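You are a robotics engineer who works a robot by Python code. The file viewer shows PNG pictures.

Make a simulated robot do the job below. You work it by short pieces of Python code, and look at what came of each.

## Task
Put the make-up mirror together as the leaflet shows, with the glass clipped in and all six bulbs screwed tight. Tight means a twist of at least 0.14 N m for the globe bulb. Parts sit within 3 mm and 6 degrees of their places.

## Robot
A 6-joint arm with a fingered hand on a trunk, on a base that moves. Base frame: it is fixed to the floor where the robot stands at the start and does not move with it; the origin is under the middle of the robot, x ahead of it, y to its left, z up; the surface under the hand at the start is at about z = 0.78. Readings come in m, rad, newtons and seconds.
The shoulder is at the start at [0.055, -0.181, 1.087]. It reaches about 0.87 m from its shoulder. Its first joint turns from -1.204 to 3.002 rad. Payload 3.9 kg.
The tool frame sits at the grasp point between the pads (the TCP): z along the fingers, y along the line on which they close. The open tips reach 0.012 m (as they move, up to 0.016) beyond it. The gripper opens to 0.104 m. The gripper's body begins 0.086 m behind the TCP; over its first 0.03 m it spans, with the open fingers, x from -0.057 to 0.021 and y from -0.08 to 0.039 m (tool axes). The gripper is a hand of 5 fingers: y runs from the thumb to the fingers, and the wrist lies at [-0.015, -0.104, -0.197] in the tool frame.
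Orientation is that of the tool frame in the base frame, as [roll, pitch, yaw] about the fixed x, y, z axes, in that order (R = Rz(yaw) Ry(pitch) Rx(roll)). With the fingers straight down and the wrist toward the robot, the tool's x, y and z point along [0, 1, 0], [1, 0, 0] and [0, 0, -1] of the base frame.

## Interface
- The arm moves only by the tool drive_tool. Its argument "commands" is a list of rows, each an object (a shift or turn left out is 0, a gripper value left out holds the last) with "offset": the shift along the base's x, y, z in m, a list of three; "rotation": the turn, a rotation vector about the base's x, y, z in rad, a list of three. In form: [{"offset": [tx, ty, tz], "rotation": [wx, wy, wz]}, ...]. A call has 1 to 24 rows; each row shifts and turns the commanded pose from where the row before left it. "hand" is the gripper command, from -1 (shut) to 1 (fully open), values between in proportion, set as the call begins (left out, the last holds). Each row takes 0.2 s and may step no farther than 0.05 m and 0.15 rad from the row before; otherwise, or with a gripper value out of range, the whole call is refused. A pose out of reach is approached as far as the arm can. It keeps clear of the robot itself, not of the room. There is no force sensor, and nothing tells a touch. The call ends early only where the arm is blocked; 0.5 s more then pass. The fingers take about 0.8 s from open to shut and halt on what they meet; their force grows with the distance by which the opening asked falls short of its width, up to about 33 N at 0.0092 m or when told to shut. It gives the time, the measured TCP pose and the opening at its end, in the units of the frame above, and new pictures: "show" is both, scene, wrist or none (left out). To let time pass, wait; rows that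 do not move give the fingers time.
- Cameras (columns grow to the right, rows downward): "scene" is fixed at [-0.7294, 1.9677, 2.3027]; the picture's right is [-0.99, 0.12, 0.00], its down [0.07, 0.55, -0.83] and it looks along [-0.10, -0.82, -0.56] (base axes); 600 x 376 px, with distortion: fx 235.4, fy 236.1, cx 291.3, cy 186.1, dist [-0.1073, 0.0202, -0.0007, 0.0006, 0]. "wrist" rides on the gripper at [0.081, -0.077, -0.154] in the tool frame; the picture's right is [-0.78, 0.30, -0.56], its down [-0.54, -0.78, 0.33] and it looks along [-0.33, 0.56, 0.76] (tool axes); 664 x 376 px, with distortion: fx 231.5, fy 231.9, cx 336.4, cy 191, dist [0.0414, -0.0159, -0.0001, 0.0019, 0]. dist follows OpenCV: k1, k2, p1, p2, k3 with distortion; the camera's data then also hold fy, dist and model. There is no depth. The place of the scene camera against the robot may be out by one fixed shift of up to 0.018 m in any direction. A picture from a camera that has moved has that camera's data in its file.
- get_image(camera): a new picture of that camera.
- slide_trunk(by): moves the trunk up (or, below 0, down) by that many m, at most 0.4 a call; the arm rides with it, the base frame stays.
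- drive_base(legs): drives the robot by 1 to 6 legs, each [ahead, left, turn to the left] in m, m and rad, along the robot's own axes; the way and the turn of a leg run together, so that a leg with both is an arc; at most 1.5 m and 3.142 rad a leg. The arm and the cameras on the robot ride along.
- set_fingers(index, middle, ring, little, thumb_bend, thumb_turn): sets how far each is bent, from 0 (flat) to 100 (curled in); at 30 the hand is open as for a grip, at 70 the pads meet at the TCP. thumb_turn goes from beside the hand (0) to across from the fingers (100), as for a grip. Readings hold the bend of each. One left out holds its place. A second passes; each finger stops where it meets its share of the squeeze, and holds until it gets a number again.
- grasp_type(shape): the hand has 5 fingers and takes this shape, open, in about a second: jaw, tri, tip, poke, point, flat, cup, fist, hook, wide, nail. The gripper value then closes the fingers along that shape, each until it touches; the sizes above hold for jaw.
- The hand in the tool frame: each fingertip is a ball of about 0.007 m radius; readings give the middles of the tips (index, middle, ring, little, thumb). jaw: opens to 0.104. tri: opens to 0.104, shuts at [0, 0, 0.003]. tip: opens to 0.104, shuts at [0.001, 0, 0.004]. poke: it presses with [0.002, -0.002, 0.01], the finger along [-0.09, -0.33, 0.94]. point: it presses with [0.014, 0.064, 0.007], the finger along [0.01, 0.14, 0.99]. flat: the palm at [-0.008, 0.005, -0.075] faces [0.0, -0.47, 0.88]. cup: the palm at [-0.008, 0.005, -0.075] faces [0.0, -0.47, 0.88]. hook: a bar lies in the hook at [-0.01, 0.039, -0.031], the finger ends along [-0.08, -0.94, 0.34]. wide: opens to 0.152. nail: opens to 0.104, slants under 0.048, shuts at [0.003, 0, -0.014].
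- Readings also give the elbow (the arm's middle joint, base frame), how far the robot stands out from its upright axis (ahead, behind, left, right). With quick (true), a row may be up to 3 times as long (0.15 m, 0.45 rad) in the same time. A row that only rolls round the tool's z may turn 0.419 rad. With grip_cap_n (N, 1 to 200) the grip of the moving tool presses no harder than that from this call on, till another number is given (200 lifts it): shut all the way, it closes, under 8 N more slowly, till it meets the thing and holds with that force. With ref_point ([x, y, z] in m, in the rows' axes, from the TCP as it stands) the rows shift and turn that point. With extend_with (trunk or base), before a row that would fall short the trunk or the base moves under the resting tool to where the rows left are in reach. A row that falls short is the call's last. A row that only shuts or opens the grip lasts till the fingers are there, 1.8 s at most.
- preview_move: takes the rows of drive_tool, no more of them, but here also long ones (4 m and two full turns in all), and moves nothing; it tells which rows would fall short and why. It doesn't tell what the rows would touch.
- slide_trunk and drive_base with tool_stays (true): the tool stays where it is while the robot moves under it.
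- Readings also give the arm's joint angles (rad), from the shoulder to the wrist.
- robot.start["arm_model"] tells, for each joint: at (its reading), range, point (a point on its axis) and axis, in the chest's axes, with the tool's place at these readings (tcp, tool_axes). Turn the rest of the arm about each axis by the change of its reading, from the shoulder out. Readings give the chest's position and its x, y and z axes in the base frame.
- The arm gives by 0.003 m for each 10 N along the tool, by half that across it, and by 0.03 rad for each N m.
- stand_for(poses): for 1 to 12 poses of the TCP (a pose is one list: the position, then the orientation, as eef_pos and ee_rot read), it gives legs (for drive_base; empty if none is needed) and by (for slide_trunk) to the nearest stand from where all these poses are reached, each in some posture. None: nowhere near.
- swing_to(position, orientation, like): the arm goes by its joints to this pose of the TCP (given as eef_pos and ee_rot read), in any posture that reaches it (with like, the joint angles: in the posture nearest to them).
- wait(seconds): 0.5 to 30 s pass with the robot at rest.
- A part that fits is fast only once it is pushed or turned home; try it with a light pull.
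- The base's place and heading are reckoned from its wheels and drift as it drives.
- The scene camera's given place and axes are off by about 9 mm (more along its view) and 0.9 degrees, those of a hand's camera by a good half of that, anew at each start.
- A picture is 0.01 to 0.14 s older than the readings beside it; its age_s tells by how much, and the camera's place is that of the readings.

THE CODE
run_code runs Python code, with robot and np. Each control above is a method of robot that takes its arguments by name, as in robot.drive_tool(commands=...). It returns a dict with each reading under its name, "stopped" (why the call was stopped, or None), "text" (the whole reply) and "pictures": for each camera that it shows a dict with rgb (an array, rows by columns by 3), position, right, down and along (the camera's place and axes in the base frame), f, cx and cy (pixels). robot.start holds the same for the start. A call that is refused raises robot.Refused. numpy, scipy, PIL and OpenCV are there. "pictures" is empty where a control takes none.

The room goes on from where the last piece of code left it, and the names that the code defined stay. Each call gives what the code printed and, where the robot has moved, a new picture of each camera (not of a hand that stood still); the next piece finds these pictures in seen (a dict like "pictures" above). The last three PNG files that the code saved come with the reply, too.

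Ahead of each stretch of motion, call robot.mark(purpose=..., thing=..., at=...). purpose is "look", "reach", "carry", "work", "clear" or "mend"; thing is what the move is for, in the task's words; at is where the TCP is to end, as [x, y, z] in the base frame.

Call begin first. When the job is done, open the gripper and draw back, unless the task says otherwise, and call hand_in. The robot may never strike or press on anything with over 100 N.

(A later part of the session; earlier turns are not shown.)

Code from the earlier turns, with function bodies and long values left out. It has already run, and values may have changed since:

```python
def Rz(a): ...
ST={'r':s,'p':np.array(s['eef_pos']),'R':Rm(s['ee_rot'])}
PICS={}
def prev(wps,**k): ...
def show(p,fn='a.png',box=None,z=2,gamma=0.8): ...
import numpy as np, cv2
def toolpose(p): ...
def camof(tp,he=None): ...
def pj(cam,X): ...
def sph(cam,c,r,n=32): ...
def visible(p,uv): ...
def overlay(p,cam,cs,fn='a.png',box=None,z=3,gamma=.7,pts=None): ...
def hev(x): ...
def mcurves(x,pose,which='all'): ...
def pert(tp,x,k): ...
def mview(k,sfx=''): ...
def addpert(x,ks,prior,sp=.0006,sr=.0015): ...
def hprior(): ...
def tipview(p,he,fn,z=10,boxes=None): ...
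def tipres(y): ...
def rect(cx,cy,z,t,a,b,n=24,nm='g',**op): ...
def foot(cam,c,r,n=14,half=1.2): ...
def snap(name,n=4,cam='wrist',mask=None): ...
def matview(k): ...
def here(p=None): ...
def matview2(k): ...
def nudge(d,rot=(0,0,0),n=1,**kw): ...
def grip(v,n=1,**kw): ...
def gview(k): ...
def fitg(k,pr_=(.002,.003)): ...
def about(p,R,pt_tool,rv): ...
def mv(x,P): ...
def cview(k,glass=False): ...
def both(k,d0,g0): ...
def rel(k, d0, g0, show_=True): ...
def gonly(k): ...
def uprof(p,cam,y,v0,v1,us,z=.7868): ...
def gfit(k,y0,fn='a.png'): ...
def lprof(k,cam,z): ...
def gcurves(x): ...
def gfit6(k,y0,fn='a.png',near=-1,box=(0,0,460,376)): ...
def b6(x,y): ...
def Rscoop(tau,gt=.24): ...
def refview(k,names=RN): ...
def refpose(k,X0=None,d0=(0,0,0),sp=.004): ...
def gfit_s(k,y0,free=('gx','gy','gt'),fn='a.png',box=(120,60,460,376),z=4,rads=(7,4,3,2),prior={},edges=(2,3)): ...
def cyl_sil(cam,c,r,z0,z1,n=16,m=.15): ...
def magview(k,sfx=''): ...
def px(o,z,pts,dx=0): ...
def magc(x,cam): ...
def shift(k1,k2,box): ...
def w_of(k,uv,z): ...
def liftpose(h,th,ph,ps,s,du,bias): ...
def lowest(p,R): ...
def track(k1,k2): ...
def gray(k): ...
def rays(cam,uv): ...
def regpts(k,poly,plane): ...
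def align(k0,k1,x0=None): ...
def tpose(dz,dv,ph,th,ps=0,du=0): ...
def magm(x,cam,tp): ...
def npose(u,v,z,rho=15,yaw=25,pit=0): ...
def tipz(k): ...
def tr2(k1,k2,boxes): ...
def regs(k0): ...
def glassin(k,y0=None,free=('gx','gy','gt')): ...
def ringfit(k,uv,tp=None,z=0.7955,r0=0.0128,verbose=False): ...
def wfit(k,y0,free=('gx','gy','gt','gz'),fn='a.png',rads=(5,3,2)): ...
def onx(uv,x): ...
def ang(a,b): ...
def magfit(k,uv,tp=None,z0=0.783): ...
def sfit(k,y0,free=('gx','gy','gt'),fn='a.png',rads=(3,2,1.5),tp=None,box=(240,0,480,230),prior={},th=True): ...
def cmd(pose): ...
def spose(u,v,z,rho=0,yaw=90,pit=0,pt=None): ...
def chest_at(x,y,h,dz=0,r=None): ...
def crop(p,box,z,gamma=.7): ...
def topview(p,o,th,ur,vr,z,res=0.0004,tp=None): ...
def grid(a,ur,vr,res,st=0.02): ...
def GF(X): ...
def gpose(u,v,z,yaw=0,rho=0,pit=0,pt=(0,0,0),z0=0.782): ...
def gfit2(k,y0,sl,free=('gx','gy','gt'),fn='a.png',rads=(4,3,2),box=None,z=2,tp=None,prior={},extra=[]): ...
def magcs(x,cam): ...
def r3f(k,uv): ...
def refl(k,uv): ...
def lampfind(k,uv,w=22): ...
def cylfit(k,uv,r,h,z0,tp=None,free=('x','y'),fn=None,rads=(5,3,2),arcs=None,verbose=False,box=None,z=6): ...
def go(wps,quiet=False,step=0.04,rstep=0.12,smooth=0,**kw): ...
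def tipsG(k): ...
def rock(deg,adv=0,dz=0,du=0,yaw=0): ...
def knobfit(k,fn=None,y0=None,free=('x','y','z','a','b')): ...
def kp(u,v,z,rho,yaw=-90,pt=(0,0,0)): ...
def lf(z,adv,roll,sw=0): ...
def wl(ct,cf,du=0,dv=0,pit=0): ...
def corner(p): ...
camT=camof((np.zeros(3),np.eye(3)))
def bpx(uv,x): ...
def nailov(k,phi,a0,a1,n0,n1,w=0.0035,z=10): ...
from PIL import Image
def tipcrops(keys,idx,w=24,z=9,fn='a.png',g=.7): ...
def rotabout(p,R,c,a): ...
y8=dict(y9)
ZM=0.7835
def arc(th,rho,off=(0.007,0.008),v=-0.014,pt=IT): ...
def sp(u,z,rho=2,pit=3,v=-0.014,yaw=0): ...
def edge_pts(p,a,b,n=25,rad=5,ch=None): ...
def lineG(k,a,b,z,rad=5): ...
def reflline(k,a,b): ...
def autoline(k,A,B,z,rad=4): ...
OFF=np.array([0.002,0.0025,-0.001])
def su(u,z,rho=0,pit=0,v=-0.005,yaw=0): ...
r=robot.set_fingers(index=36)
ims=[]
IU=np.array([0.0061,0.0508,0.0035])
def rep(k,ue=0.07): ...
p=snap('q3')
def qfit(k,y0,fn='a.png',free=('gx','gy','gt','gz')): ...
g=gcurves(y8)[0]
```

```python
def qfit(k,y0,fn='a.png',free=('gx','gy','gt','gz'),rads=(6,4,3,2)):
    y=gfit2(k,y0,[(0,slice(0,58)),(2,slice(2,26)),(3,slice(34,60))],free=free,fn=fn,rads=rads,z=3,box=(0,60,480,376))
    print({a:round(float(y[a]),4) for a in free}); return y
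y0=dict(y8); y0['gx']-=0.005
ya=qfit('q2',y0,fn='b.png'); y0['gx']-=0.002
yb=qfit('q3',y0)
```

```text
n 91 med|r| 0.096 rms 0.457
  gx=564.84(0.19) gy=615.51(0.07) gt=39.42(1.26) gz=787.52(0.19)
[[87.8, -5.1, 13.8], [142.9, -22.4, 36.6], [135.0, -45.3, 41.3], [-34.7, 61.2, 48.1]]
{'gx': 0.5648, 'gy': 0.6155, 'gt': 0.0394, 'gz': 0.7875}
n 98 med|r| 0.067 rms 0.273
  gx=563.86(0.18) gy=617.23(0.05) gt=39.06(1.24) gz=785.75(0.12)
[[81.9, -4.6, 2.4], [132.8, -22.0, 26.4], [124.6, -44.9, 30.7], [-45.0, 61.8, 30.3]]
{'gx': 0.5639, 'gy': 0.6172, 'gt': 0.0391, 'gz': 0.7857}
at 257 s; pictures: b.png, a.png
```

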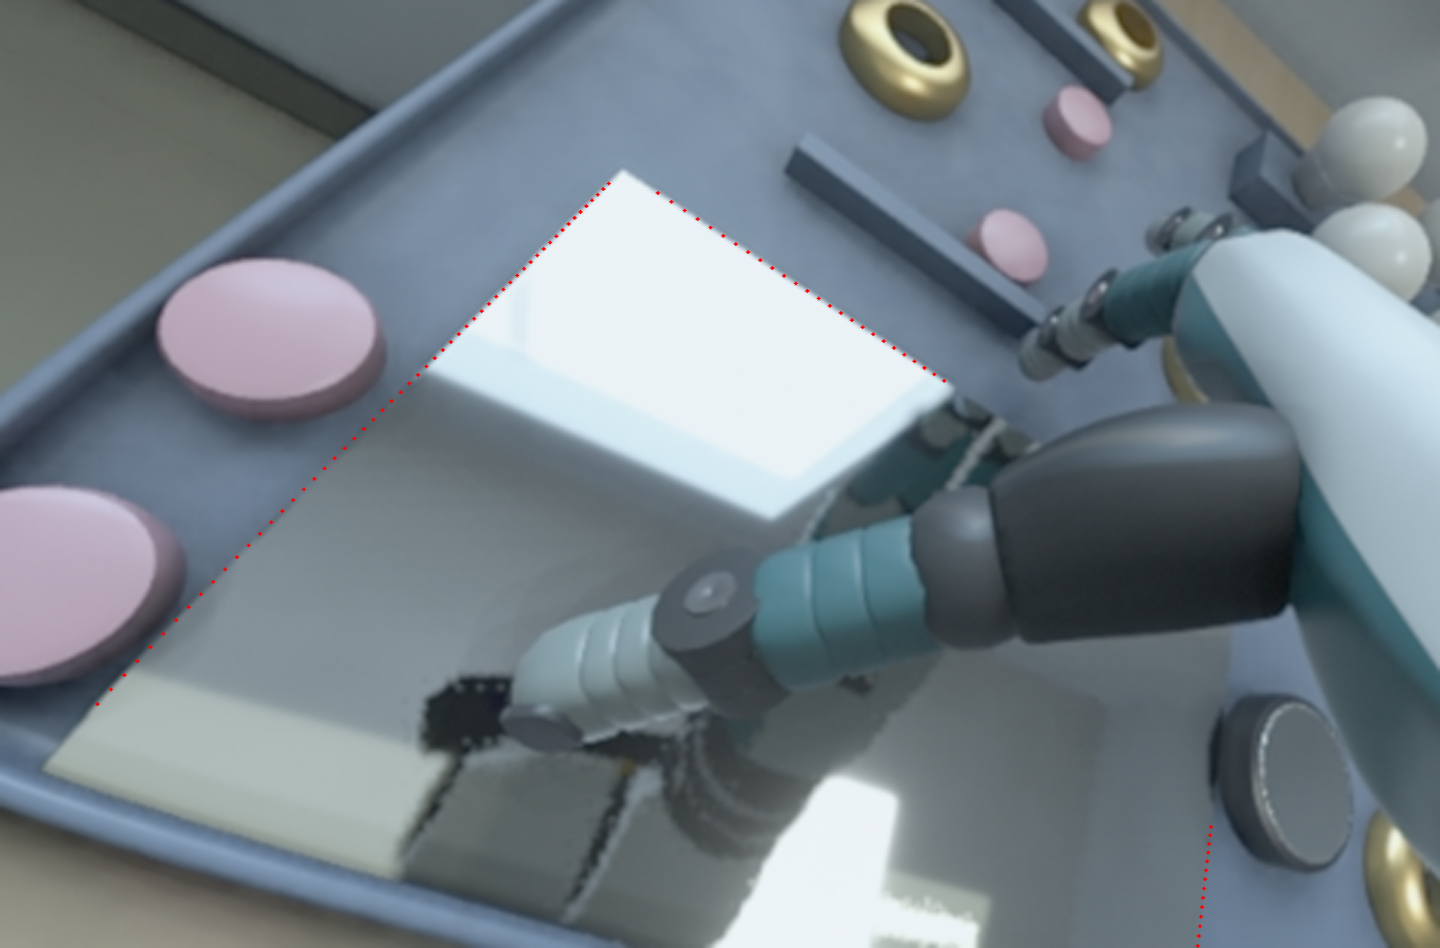

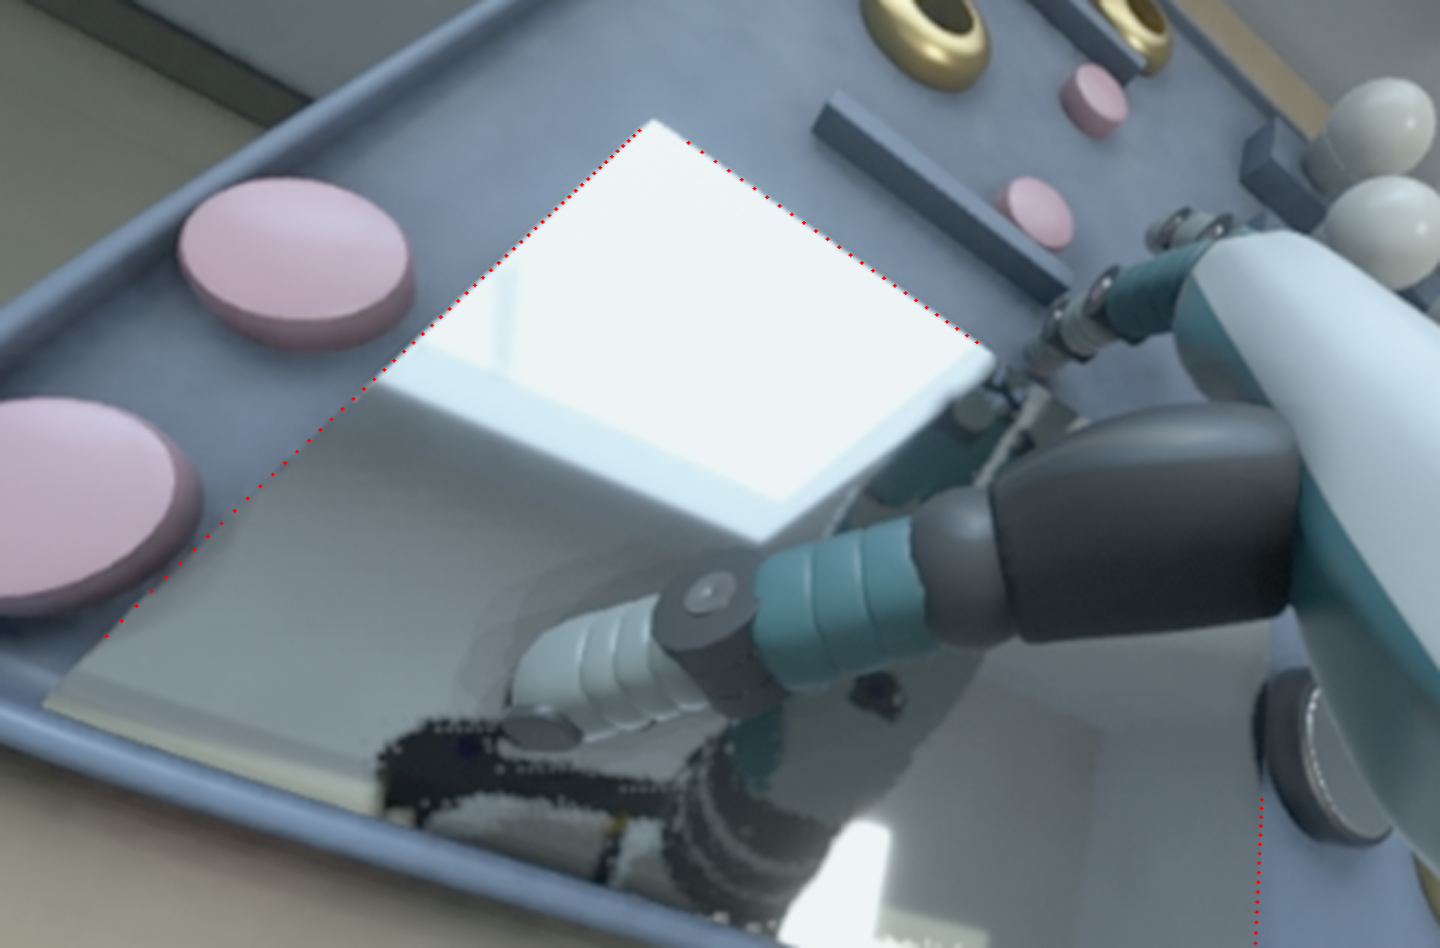

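```python
y8.update(gx=0.5644,gy=0.6164,gt=0.039,gz=0.7868); G=np.array([y8['gx'],y8['gy'],0]); ug=Rz(y8['gt'])[:,0]; vg=Rz(y8['gt'])[:,1]
print(GF(ST['p']+OFF+ST['R']@IU))
go([su(0.081,0.0085,1),su(0.0755,0.009,3),su(0.0735,0.002,3),su(0.070,-0.010,3),su(0.066,-0.022,3)],step=0.008)
p=snap('q4'); yb=qfit('q4',y8,fn=None); print(ST['r']['fingertips'][0],ST['r']['bend'][0]); show(p,z=4,gamma=.6,box=(200,90,450,260))
```

```text
[ 0.0777 -0.0046  0.7735]
t 259.6 pos [0.5809, 0.6047, 0.7813] rot [3.014, -0.006, 1.611] gap 0.1375 q [0.171, 0.176, 0.0, 1.763, 0.098, -1.114, 0.122] stopped None
  err mm [ 3.   1.3 18. ] rad [ 0.009 -0.075  0.001]
q4 5 tcp [0.5822 0.6057 0.7794] err mm [ 4.2947  2.2975 16.029 ] rot err [ 0.0116 -0.0746  0.0018]
n 102 med|r| 0.063 rms 0.308
  gx=565.25(0.20) gy=615.54(0.05) gt=40.16(1.13) gz=785.87(0.10)
[[78.5, -4.9, 0.2], [119.3, -21.2, 26.1], [111.1, -44.1, 29.8], [-58.9, 60.9, 15.1]]
{'gx': 0.5653, 'gy': 0.6155, 'gt': 0.0402, 'gz': 0.7859}
[0.0056, 0.0623, 0.0013] 30.0
at 260 s; pictures: scene, wrist, a.png
```

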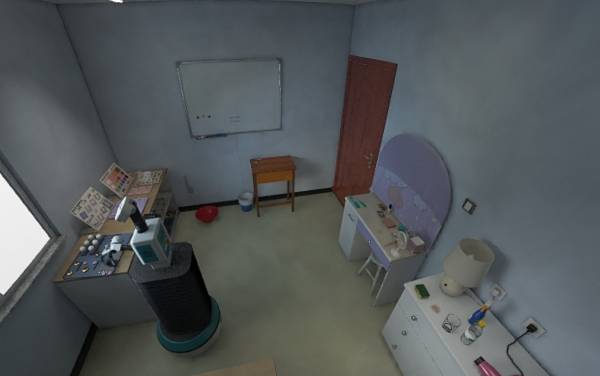

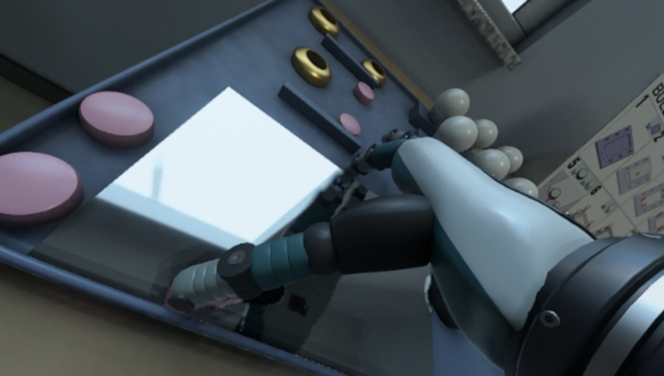

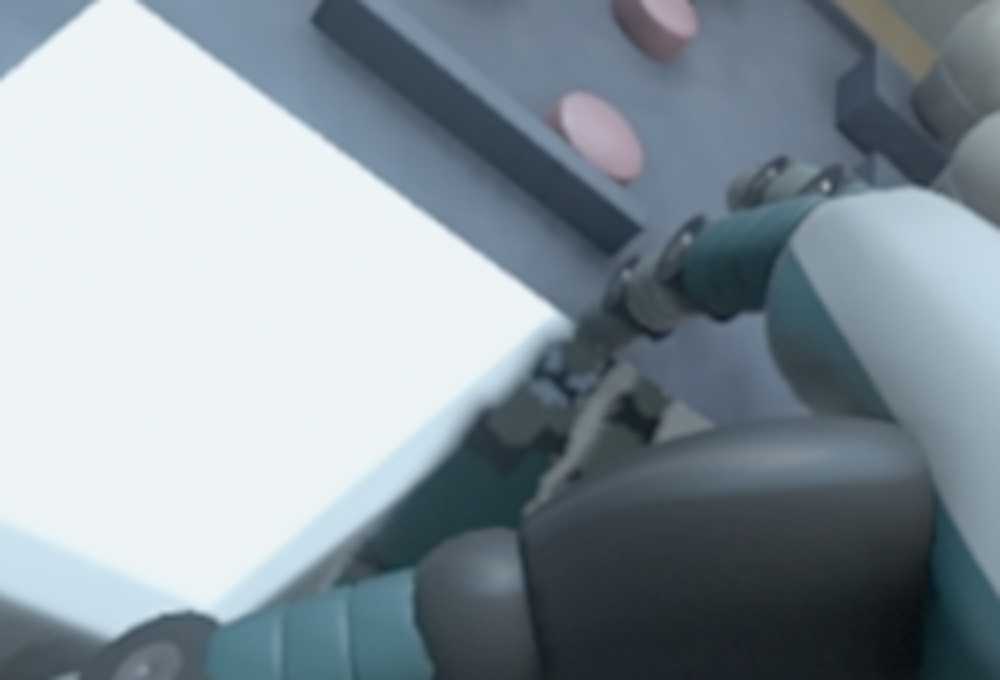

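```python
def tipview(ks,ys,box=(325,140,385,200),z=14):
    ims=[]
    for k,y in zip(ks,ys):
        p=PICS[k]; tp=toolpose(p); cam=camof(tp); a=p['rgb'][box[1]:box[3],box[0]:box[2]]; a=np.clip(a/np.percentile(a,80)*.75,0,1)**.8*255
        a=cv2.resize(a.astype(np.uint8),None,fx=z,fy=z,interpolation=cv2.INTER_CUBIC).copy()
        c=tp[0]+tp[1]@np.array(p['r']['fingertips'][0]); X=sph(cam,c,.007,40)[0]
        for q in list(pj(cam,np.vstack([X,c]))): cv2.circle(a,(int((q[0]-box[0]+.5)*z),int((q[1]-box[1]+.5)*z)),2,(255,0,0),-1)
        for q in pj(cam,gcurves(y)[0][3][1]): cv2.circle(a,(int((q[0]-box[0]+.5)*z),int((q[1]-box[1]+.5)*z)),2,(0,255,0),-1)
        ims.append(a)
    Image.fromarray(np.hstack(ims)).save('a.png')
yq3=qfit('q3',y8,fn=None)
tipview(['q3','q4'],[yq3,yb])
```

```text
n 98 med|r| 0.067 rms 0.273
  gx=563.86(0.18) gy=617.23(0.05) gt=39.06(1.24) gz=785.75(0.12)
[[81.9, -4.6, 2.4], [132.8, -22.0, 26.4], [124.6, -44.9, 30.7], [-45.0, 61.8, 30.3]]
{'gx': 0.5639, 'gy': 0.6172, 'gt': 0.0391, 'gz': 0.7857}
at 260 s; pictures: a.png
```

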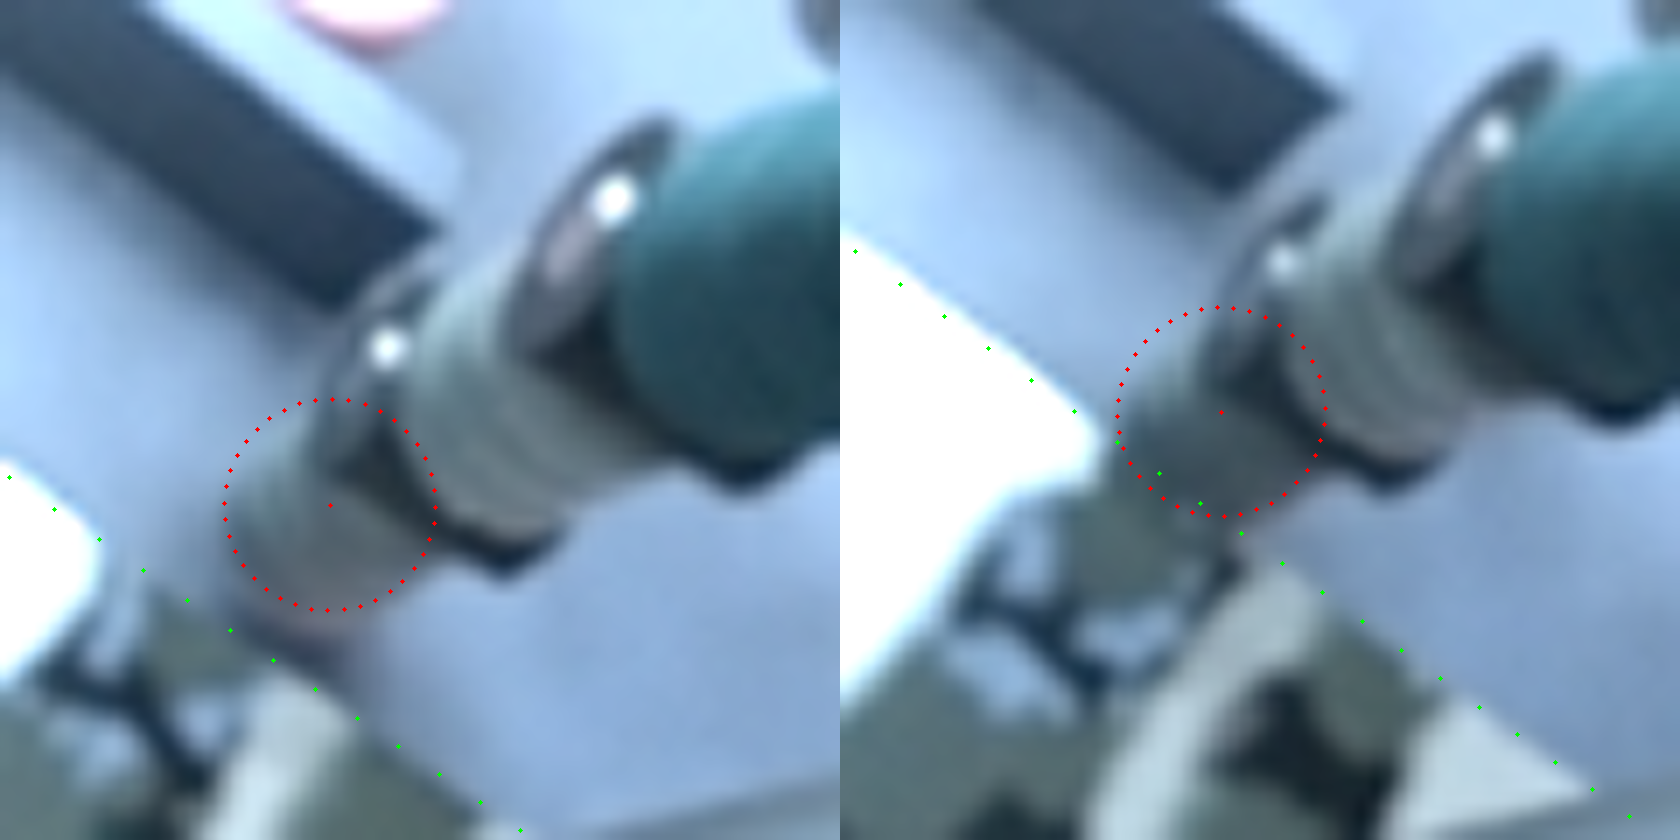

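```python
go([su(0.058,-0.022,-2)],step=0.003)
p=snap('q5',n=3); yb=qfit('q5',y8,fn=None); print(ST['r']['fingertips'][0],ST['r']['bend'][0])
go([su(0.058,-0.004,-2,),su(0.057,0.009,-3)+(0.003,),su(0.054,0.019,-14)+(0.003,)],step=0.005)
p=snap('q6',n=2); tipsG('q6'); print(ST['r']['fingertips'][0],ST['r']['bend'][0])
Image.fromarray(np.hstack([crop(PICS[k],(60,60,450,330),2.3) for k in ('q5','q6')])).save('a.png')
```

```text
t 260.7 pos [0.5743, 0.6043, 0.7825] rot [3.102, -0.008, 1.616] gap 0.1424 q [0.208, 0.183, 0.0, 1.763, 0.124, -1.236, 0.113] stopped None
  err mm [ 4.1  1.2 14.7] rad [ 0.011 -0.074  0.006]
q5 4 tcp [0.5749 0.6056 0.7826] err mm [ 4.7487  2.4664 14.7992] rot err [ 0.0157 -0.0741  0.0041]
n 105 med|r| 0.077 rms 0.285
  gx=563.98(0.19) gy=615.78(0.05) gt=38.10(1.23) gz=787.24(0.10)
[[78.4, -4.9, 0.8], [115.9, -20.8, 18.8], [108.1, -43.8, 23.1], [-63.1, 60.3, 23.7]]
{'gx': 0.564, 'gy': 0.6158, 'gt': 0.0381, 'gz': 0.7872}
[0.0054, 0.068, -0.0027] 25.0
t 264.3 pos [0.5697, 0.6039, 0.8199] rot [-2.895, -0.003, 1.612] gap 0.1391 q [0.417, 0.173, 0.0, 1.696, 0.141, -1.66, 0.093] stopped None
  err mm [1.3 0.9 0.7] rad [0.003 0.002 0.002]
q6 3 tcp [0.5705 0.6066 0.8191] err mm [ 2.0875  3.5499 -0.1095] rot err [ 0.0055  0.0011 -0.0002]
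q6 [[67.4, -4.6, 21.0], [113.3, -20.5, 28.6], [107.0, -43.5, 35.1], [-56.9, 61.4, 83.0]]
[0.0054, 0.0634, -0.0008] 28.0
at 264 s; pictures: scene, wrist, a.png
```

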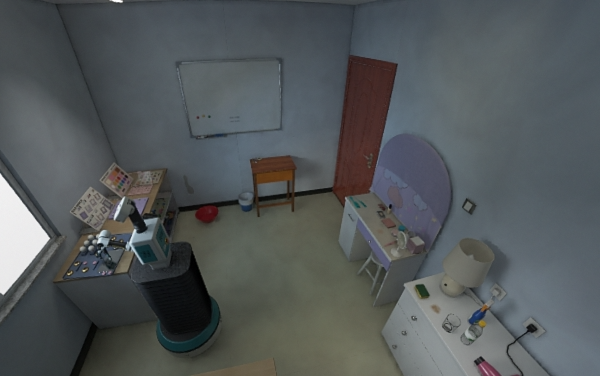

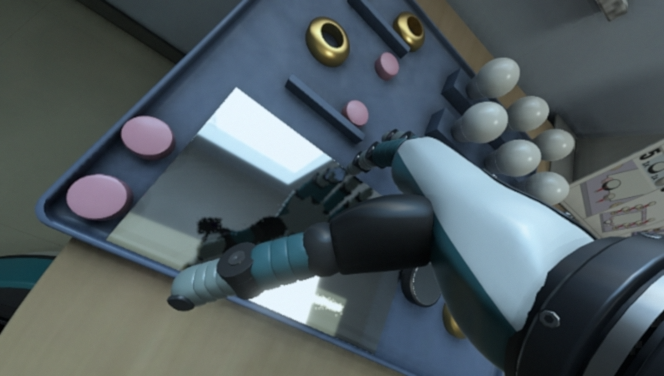

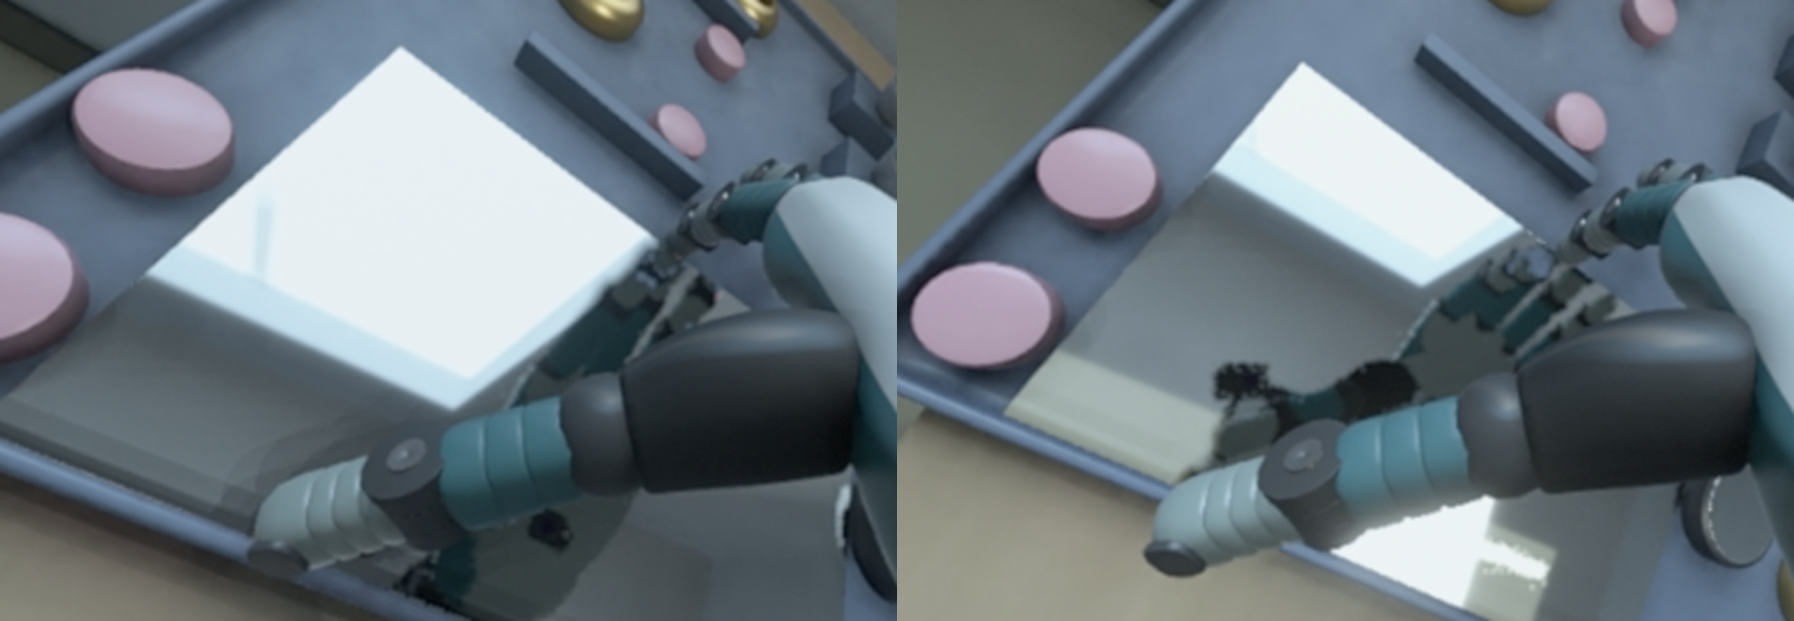

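```python
print(reflline('q5',(130,182),(250,235)),reflline('q6',(202,137),(283,182)))
yb=qfit('q6',y8,free=('gx','gy','gt','gz'))
```

```text
(array([-0.0757,  0.0649,  0.1453]), np.float64(72.28540755455798), np.float64(3.5778040323857216)) (array([-0.0345,  0.0675,  0.1993]), np.float64(74.2280193456536), np.float64(3.6716598905196034))
n 102 med|r| 0.077 rms 0.26
  gx=564.58(0.17) gy=617.04(0.06) gt=40.55(1.30) gz=787.98(0.18)
[[67.2, -5.3, 16.5], [113.1, -21.3, 24.1], [106.8, -44.3, 30.6], [-57.0, 60.9, 78.5]]
{'gx': 0.5646, 'gy': 0.617, 'gt': 0.0406, 'gz': 0.788}
at 264 s; pictures: a.png
```

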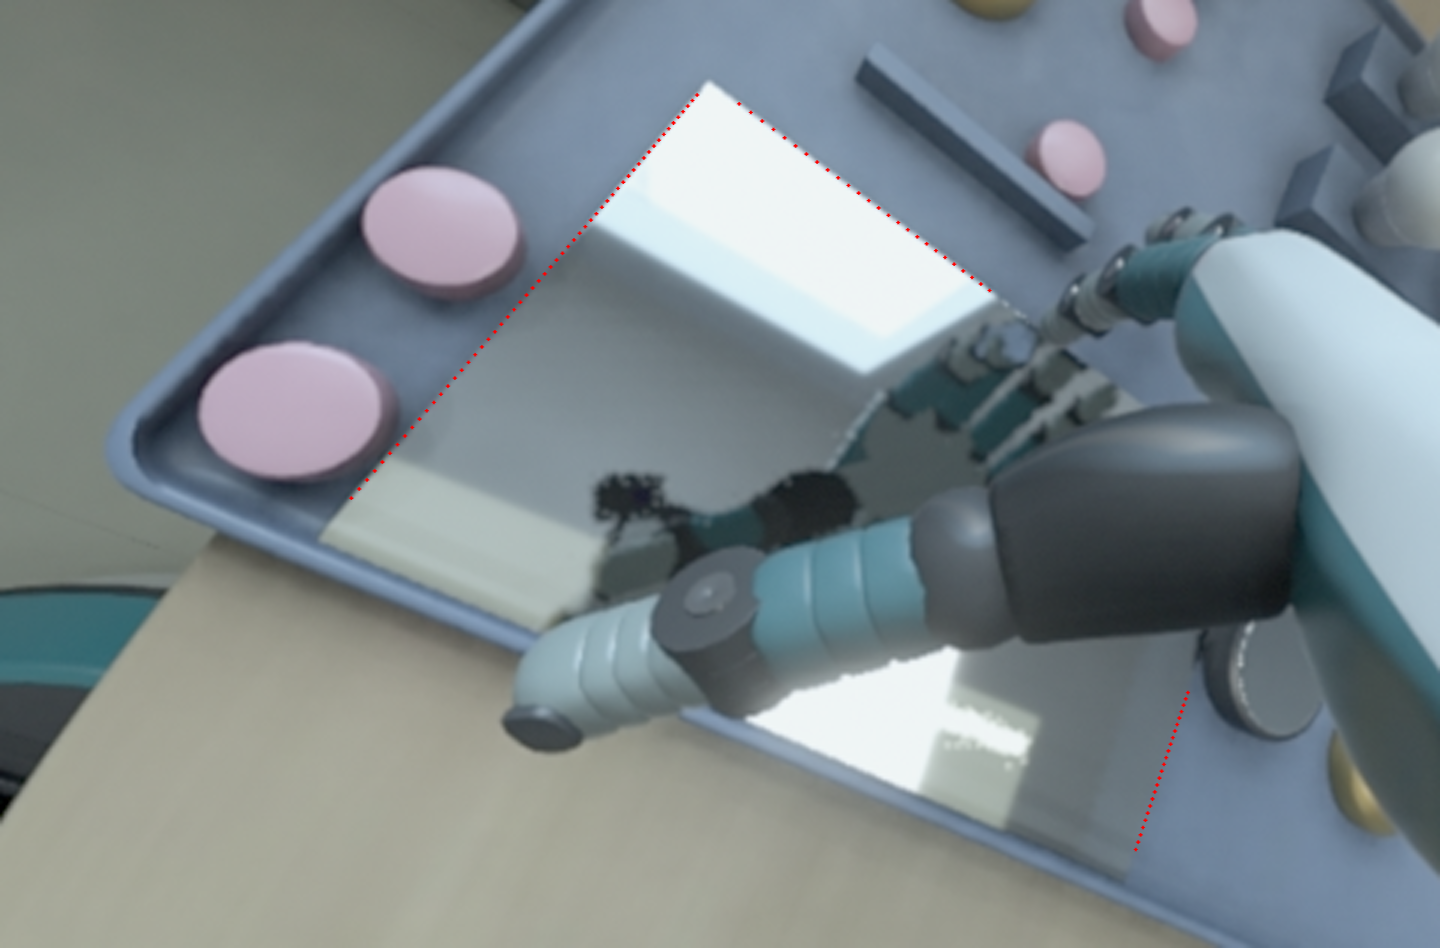

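```python
robot.mark(purpose='mend',thing='glass: lift its far edge with the index pad',at=su(0.06,0.02,-11)[0].tolist())
r=robot.grasp_type(shape='tip'); ST['r']=r; print(r['bend'],r['fingertips'])
IU=np.array(r['fingertips'][0]); OFF=np.array([0.002,0.0028,-0.0008])
go([su(0.079,0.019,-11),su(0.079,0.008,-11),su(0.072,0.007,-11)],step=0.008,hand=1,grip_cap_n=200)
p=snap('q7',n=3); yb=qfit('q7',y8,fn=None); print(ST['r']['fingertips'],ST['r']['bend']); show(p,z=2,gamma=.6)
```

```text
[31.0, 90.0, 93.0, 93.0, 33.0, 96.0] [[0.0, 0.0564, 0.0034], [-0.009, -0.0045, -0.0422], [-0.0249, -0.007, -0.0519], [-0.0373, -0.0076, -0.0575], [0.0036, -0.0598, 0.002]]
t 266.8 pos [0.5841, 0.6113, 0.8052] rot [-2.95, -0.001, 1.611] gap 0.1023 q [0.405, 0.15, 0.0, 1.656, 0.113, -1.553, 0.086] stopped None
  err mm [ 4.2  2.  -0.2] rad [ 0.001 -0.     0.001]
q7 4 tcp [0.5826 0.6123 0.8044] err mm [ 2.738   3.0263 -1.0023] rot err [ 0.0066 -0.0012 -0.0018]
n 100 med|r| 0.081 rms 0.263
  gx=563.09(0.16) gy=616.22(0.06) gt=38.70(1.17) gz=787.02(0.17)
[[75.8, -4.9, 3.5], [24.6, -13.9, 64.3], [23.0, -29.7, 72.4], [-38.8, -5.5, 26.6]]
{'gx': 0.5631, 'gy': 0.6162, 'gt': 0.0387, 'gz': 0.787}
[[-0.0002, 0.0581, 0.0029], [-0.0089, -0.0037, -0.0471], [-0.0247, -0.0068, -0.0549], [-0.0357, -0.0081, -0.0611], [-0.0009, -0.0588, 0.0019]] [30.0, 93.0, 95.0, 96.0, 30.0, 97.0]
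at 267 s; pictures: scene, wrist, a.png
```

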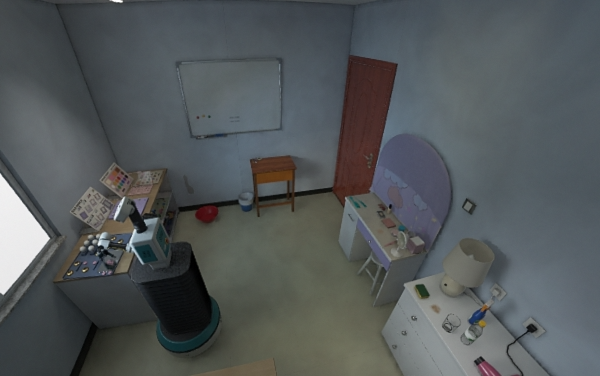

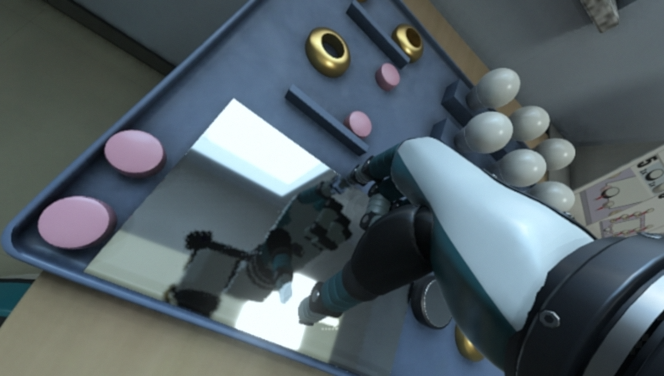

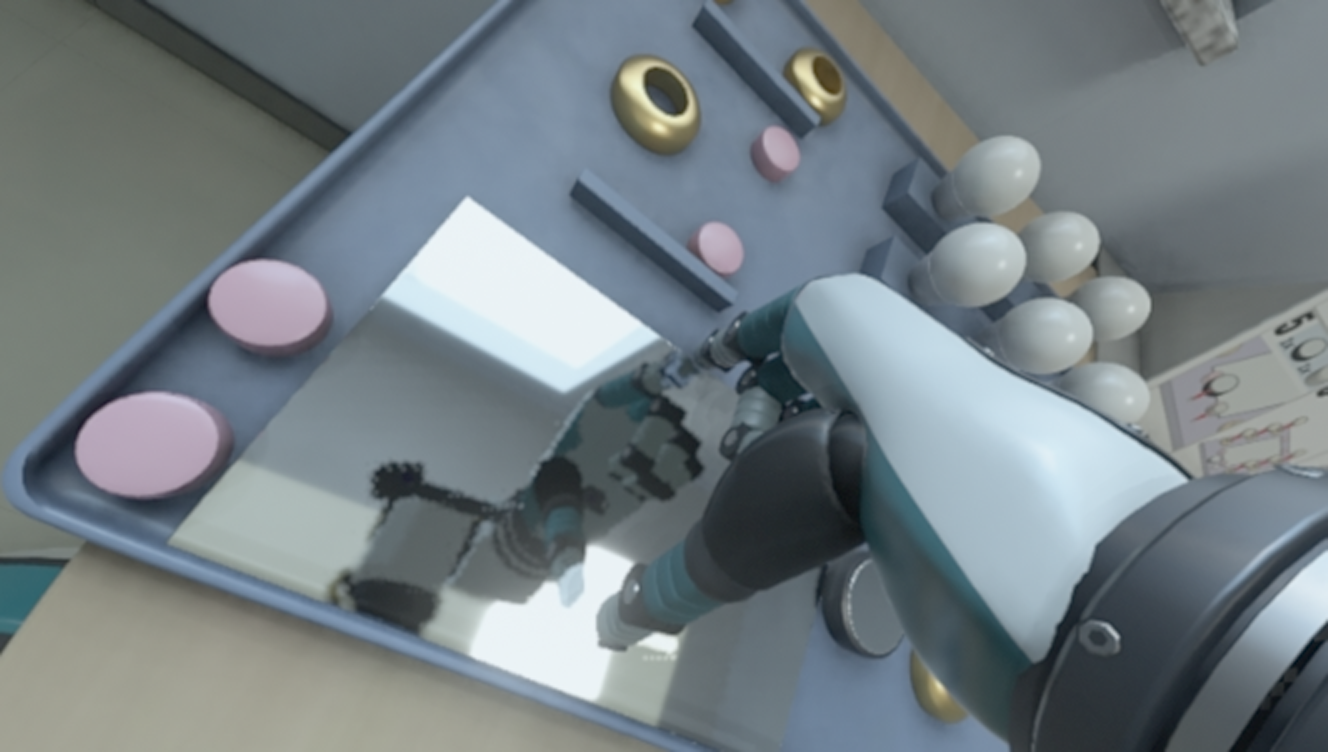

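```python
robot.mark(purpose='work',thing='glass: lift its far edge with the index pad',at=su(0.06,0.02,-20)[0].tolist())
go([su(0.069,-0.008,-11),su(0.065,-0.023,-11.5)],step=0.006)
p=snap('q8',n=3); yb=qfit('q8',y8,fn=None); print(ST['r']['fingertips'][0],ST['r']['bend']); tipview(['q7','q8'],[qfit('q7',y8,fn=None),yb])
```

```text
t 268.6 pos [0.5807, 0.6108, 0.7954] rot [-3.031, 0.0, 1.61] gap 0.1037 q [0.342, 0.15, 0.0, 1.682, 0.105, -1.442, 0.094] stopped None
  err mm [ 7.7  1.8 19.5] rad [ 0.004 -0.09   0.   ]
q8 4 tcp [0.5806 0.6133 0.7952] err mm [ 7.611   4.3131 19.3139] rot err [ 0.0065 -0.0894 -0.0016]
n 104 med|r| 0.077 rms 0.266
  gx=564.47(0.17) gy=616.51(0.05) gt=40.76(1.28) gz=787.65(0.13)
[[75.8, -3.1, -0.6], [17.5, -12.9, 54.7], [15.2, -28.7, 62.8], [-42.7, -4.6, 12.2]]
{'gx': 0.5645, 'gy': 0.6165, 'gt': 0.0408, 'gz': 0.7876}
[0.0009, 0.0603, 0.0015] [28.0, 93.0, 95.0, 96.0, 30.0, 97.0]
n 100 med|r| 0.081 rms 0.263
  gx=563.09(0.16) gy=616.22(0.06) gt=38.70(1.17) gz=787.02(0.17)
[[75.8, -4.9, 3.5], [24.6, -13.9, 64.3], [23.0, -29.7, 72.4], [-38.8, -5.5, 26.6]]
{'gx': 0.5631, 'gy': 0.6162, 'gt': 0.0387, 'gz': 0.787}
at 269 s; pictures: scene, wrist, a.png
```

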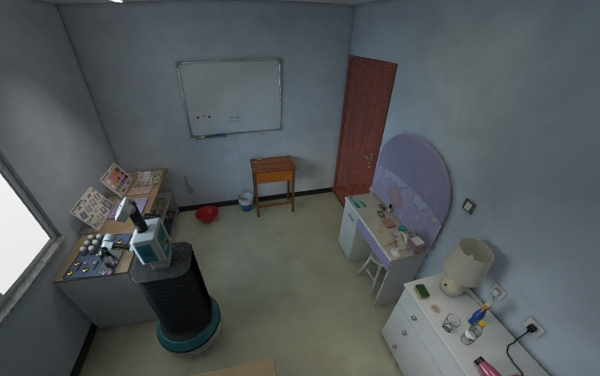

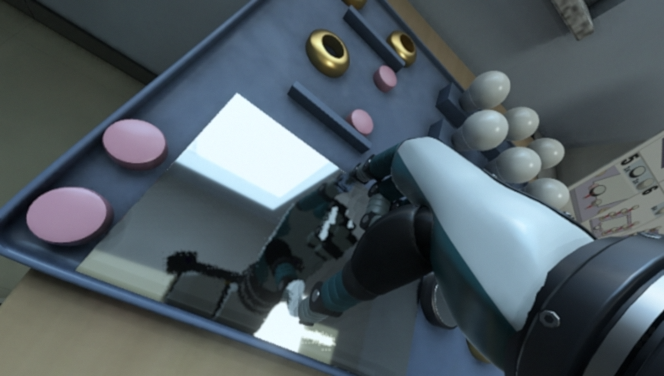

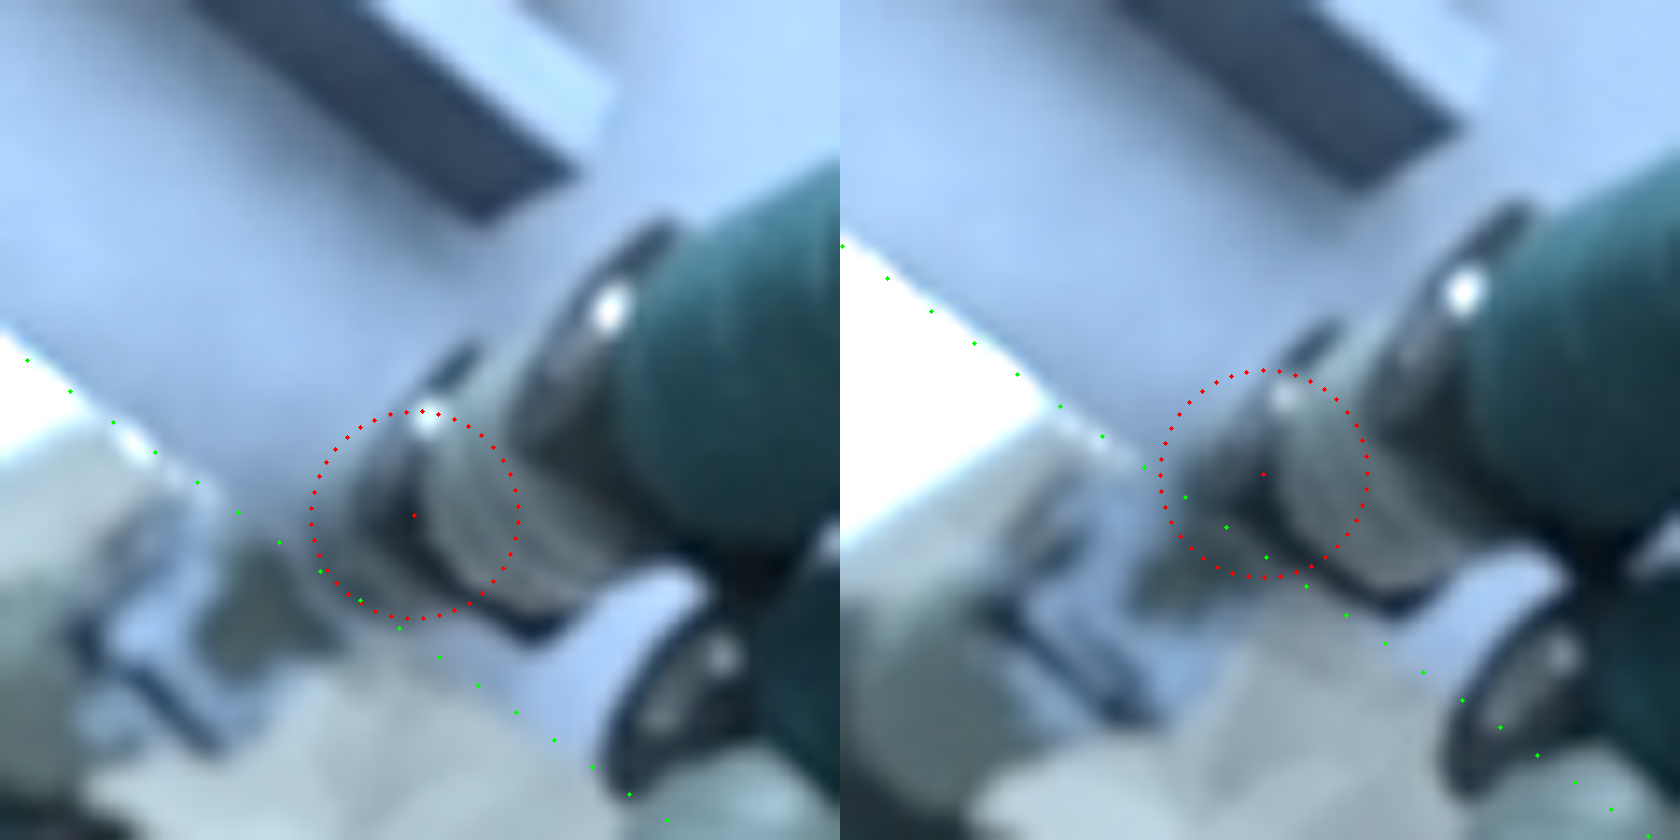

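```python
def elev(k,show_=False):
    # window head seen in the glass: find it near its predicted place, give the glass tilt in degrees
    p=PICS[k]; cam=camof(toolpose(p)); c=GF(cam[0]); c[2]-=y8['gz']
    pred=74.28+0.041*(c[0]*1000+33-(G[0]-0.5736)*1000*-1*0)+0.0113*(c[2]*1000-145)
    return c,pred
for k,rf in (('q5',((130,182),(250,235))),('q6',((202,137),(283,182))),('q8',((183,166),(268,209))),('q7',((197,153),(278,193)))):
    print(k,reflline(k,*rf))
prev([su(0.062,-0.023,-26),su(0.06,0.02,-28)])
go([su(0.062,-0.023,-25.5)],rstep=0.05)
p=snap('q9',n=3); yb=qfit('q9',y8,fn=None); print(ST['r']['fingertips'][0],ST['r']['bend']); show(p,z=2,gamma=.6)
```

```text
q5 (array([-0.0757,  0.0649,  0.1453]), np.float64(72.28540755455798), np.float64(3.5778040323857216))
q6 (array([-0.0345,  0.0675,  0.1993]), np.float64(74.2280193456536), np.float64(3.6716598905196034))
q8 (array([-0.0459,  0.0743,  0.1684]), np.float64(73.64618762657689), np.float64(-176.2920977491839))
q7 (array([-0.031 ,  0.0727,  0.1822]), np.float64(74.34161387756357), np.float64(-176.43552515692875))
5 every row is in reach
fingertips at the last pose, as now bent (base frame): [[0.629, 0.612, 0.804], [0.595, 0.602, 0.877], [0.596, 0.586, 0.886], [0.599, 0.575, 0.891], [0.523, 0.608, 0.86]]
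t 270.1 pos [0.5887, 0.6103, 0.8109] rot [-2.801, -0.005, 1.611] gap 0.1021 q [0.541, 0.143, 0.0, 1.487, 0.122, -1.674, 0.063] stopped None
  err mm [13.6  1.2 22.3] rad [ 0.009 -0.104  0.001]
q9 4 tcp [0.5893 0.6126 0.8107] err mm [14.1259  3.4652 22.0421] rot err [ 0.0113 -0.1021 -0.0007]
n 81 med|r| 0.066 rms 0.423
  gx=563.00(2854.83) gy=614.39(1854.79) gt=38.17(23.65) gz=793.74(8083.17)
[[80.3, -2.8, -4.8], [38.5, -12.1, 62.5], [38.2, -27.9, 70.8], [-29.8, -3.9, 34.9]]
{'gx': 0.563, 'gy': 0.6144, 'gt': 0.0382, 'gz': 0.7937}
[-0.0002, 0.0583, 0.0023] [30.0, 93.0, 95.0, 96.0, 30.0, 97.0]
at 270 s; pictures: scene, wrist, a.png
```

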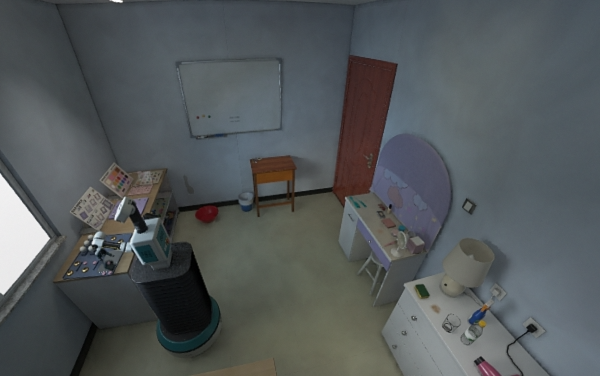

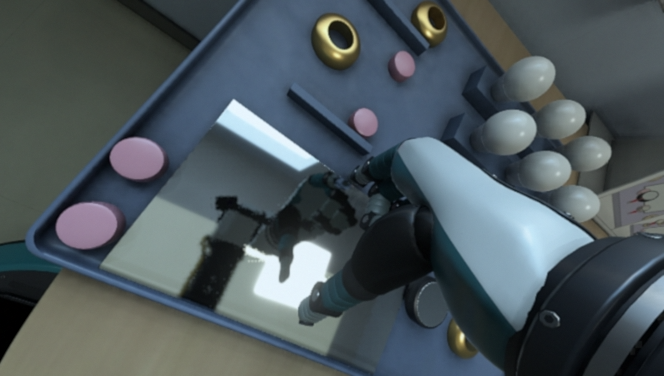

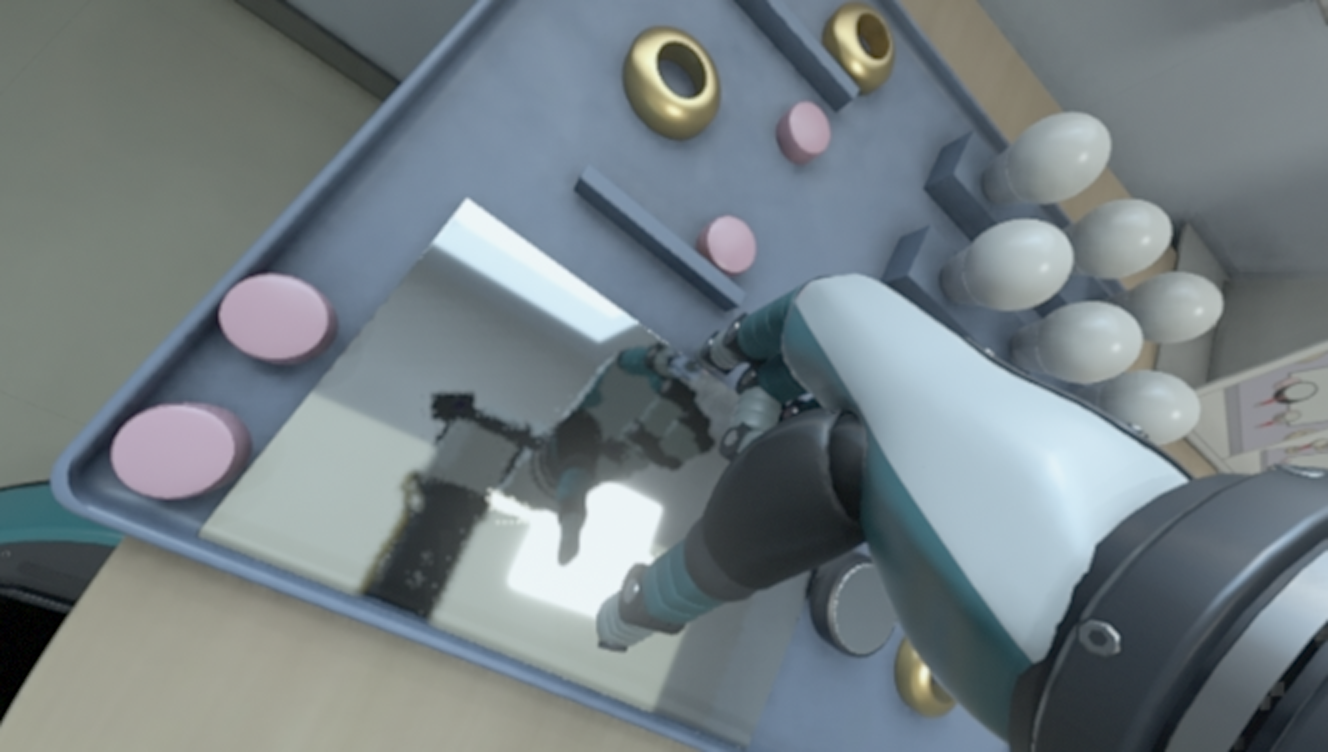

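```python
c,e,a=reflline('q9',(222,126),(298,168)); print(c,e,'flat would be',74.34+0.041*(c[0]+0.031)*1000+0.0113*(c[2]-0.182)*1000)
for k,cc,ee in (('q5',(-.0757,.1453),72.285),('q6',(-.0345,.1993),74.228),('q8',(-.0459,.1684),73.646)): print(k,ee,74.34+0.041*(cc[0]+0.031)*1000+0.0113*(cc[1]-0.182)*1000)
yb=gfit2('q9',y8,[(0,slice(0,58)),(1,slice(0,45)),(3,slice(36,60))],free=('gx','gy','gt'),rads=(5,3,2),z=3,box=(0,60,480,376)); print(yb['gx'],yb['gy'],yb['gt'])
```

```text
[0.0009 0.0724 0.1942] 75.55073747383595 flat would be 75.78642050410431
q5 72.285 72.09259
q6 74.228 74.39199
q8 73.646 73.57542000000001
n 125 med|r| 0.134 rms 0.358
  gx=565.22(0.07) gy=615.93(0.07) gt=35.75(1.08)
[[78.1, -4.1, 2.1], [36.3, -13.4, 69.4], [36.0, -29.3, 77.7], [-32.1, -5.4, 41.8]]
0.5652228558766944 0.6159337635888187 0.03574956478518648
at 270 s; pictures: a.png
```

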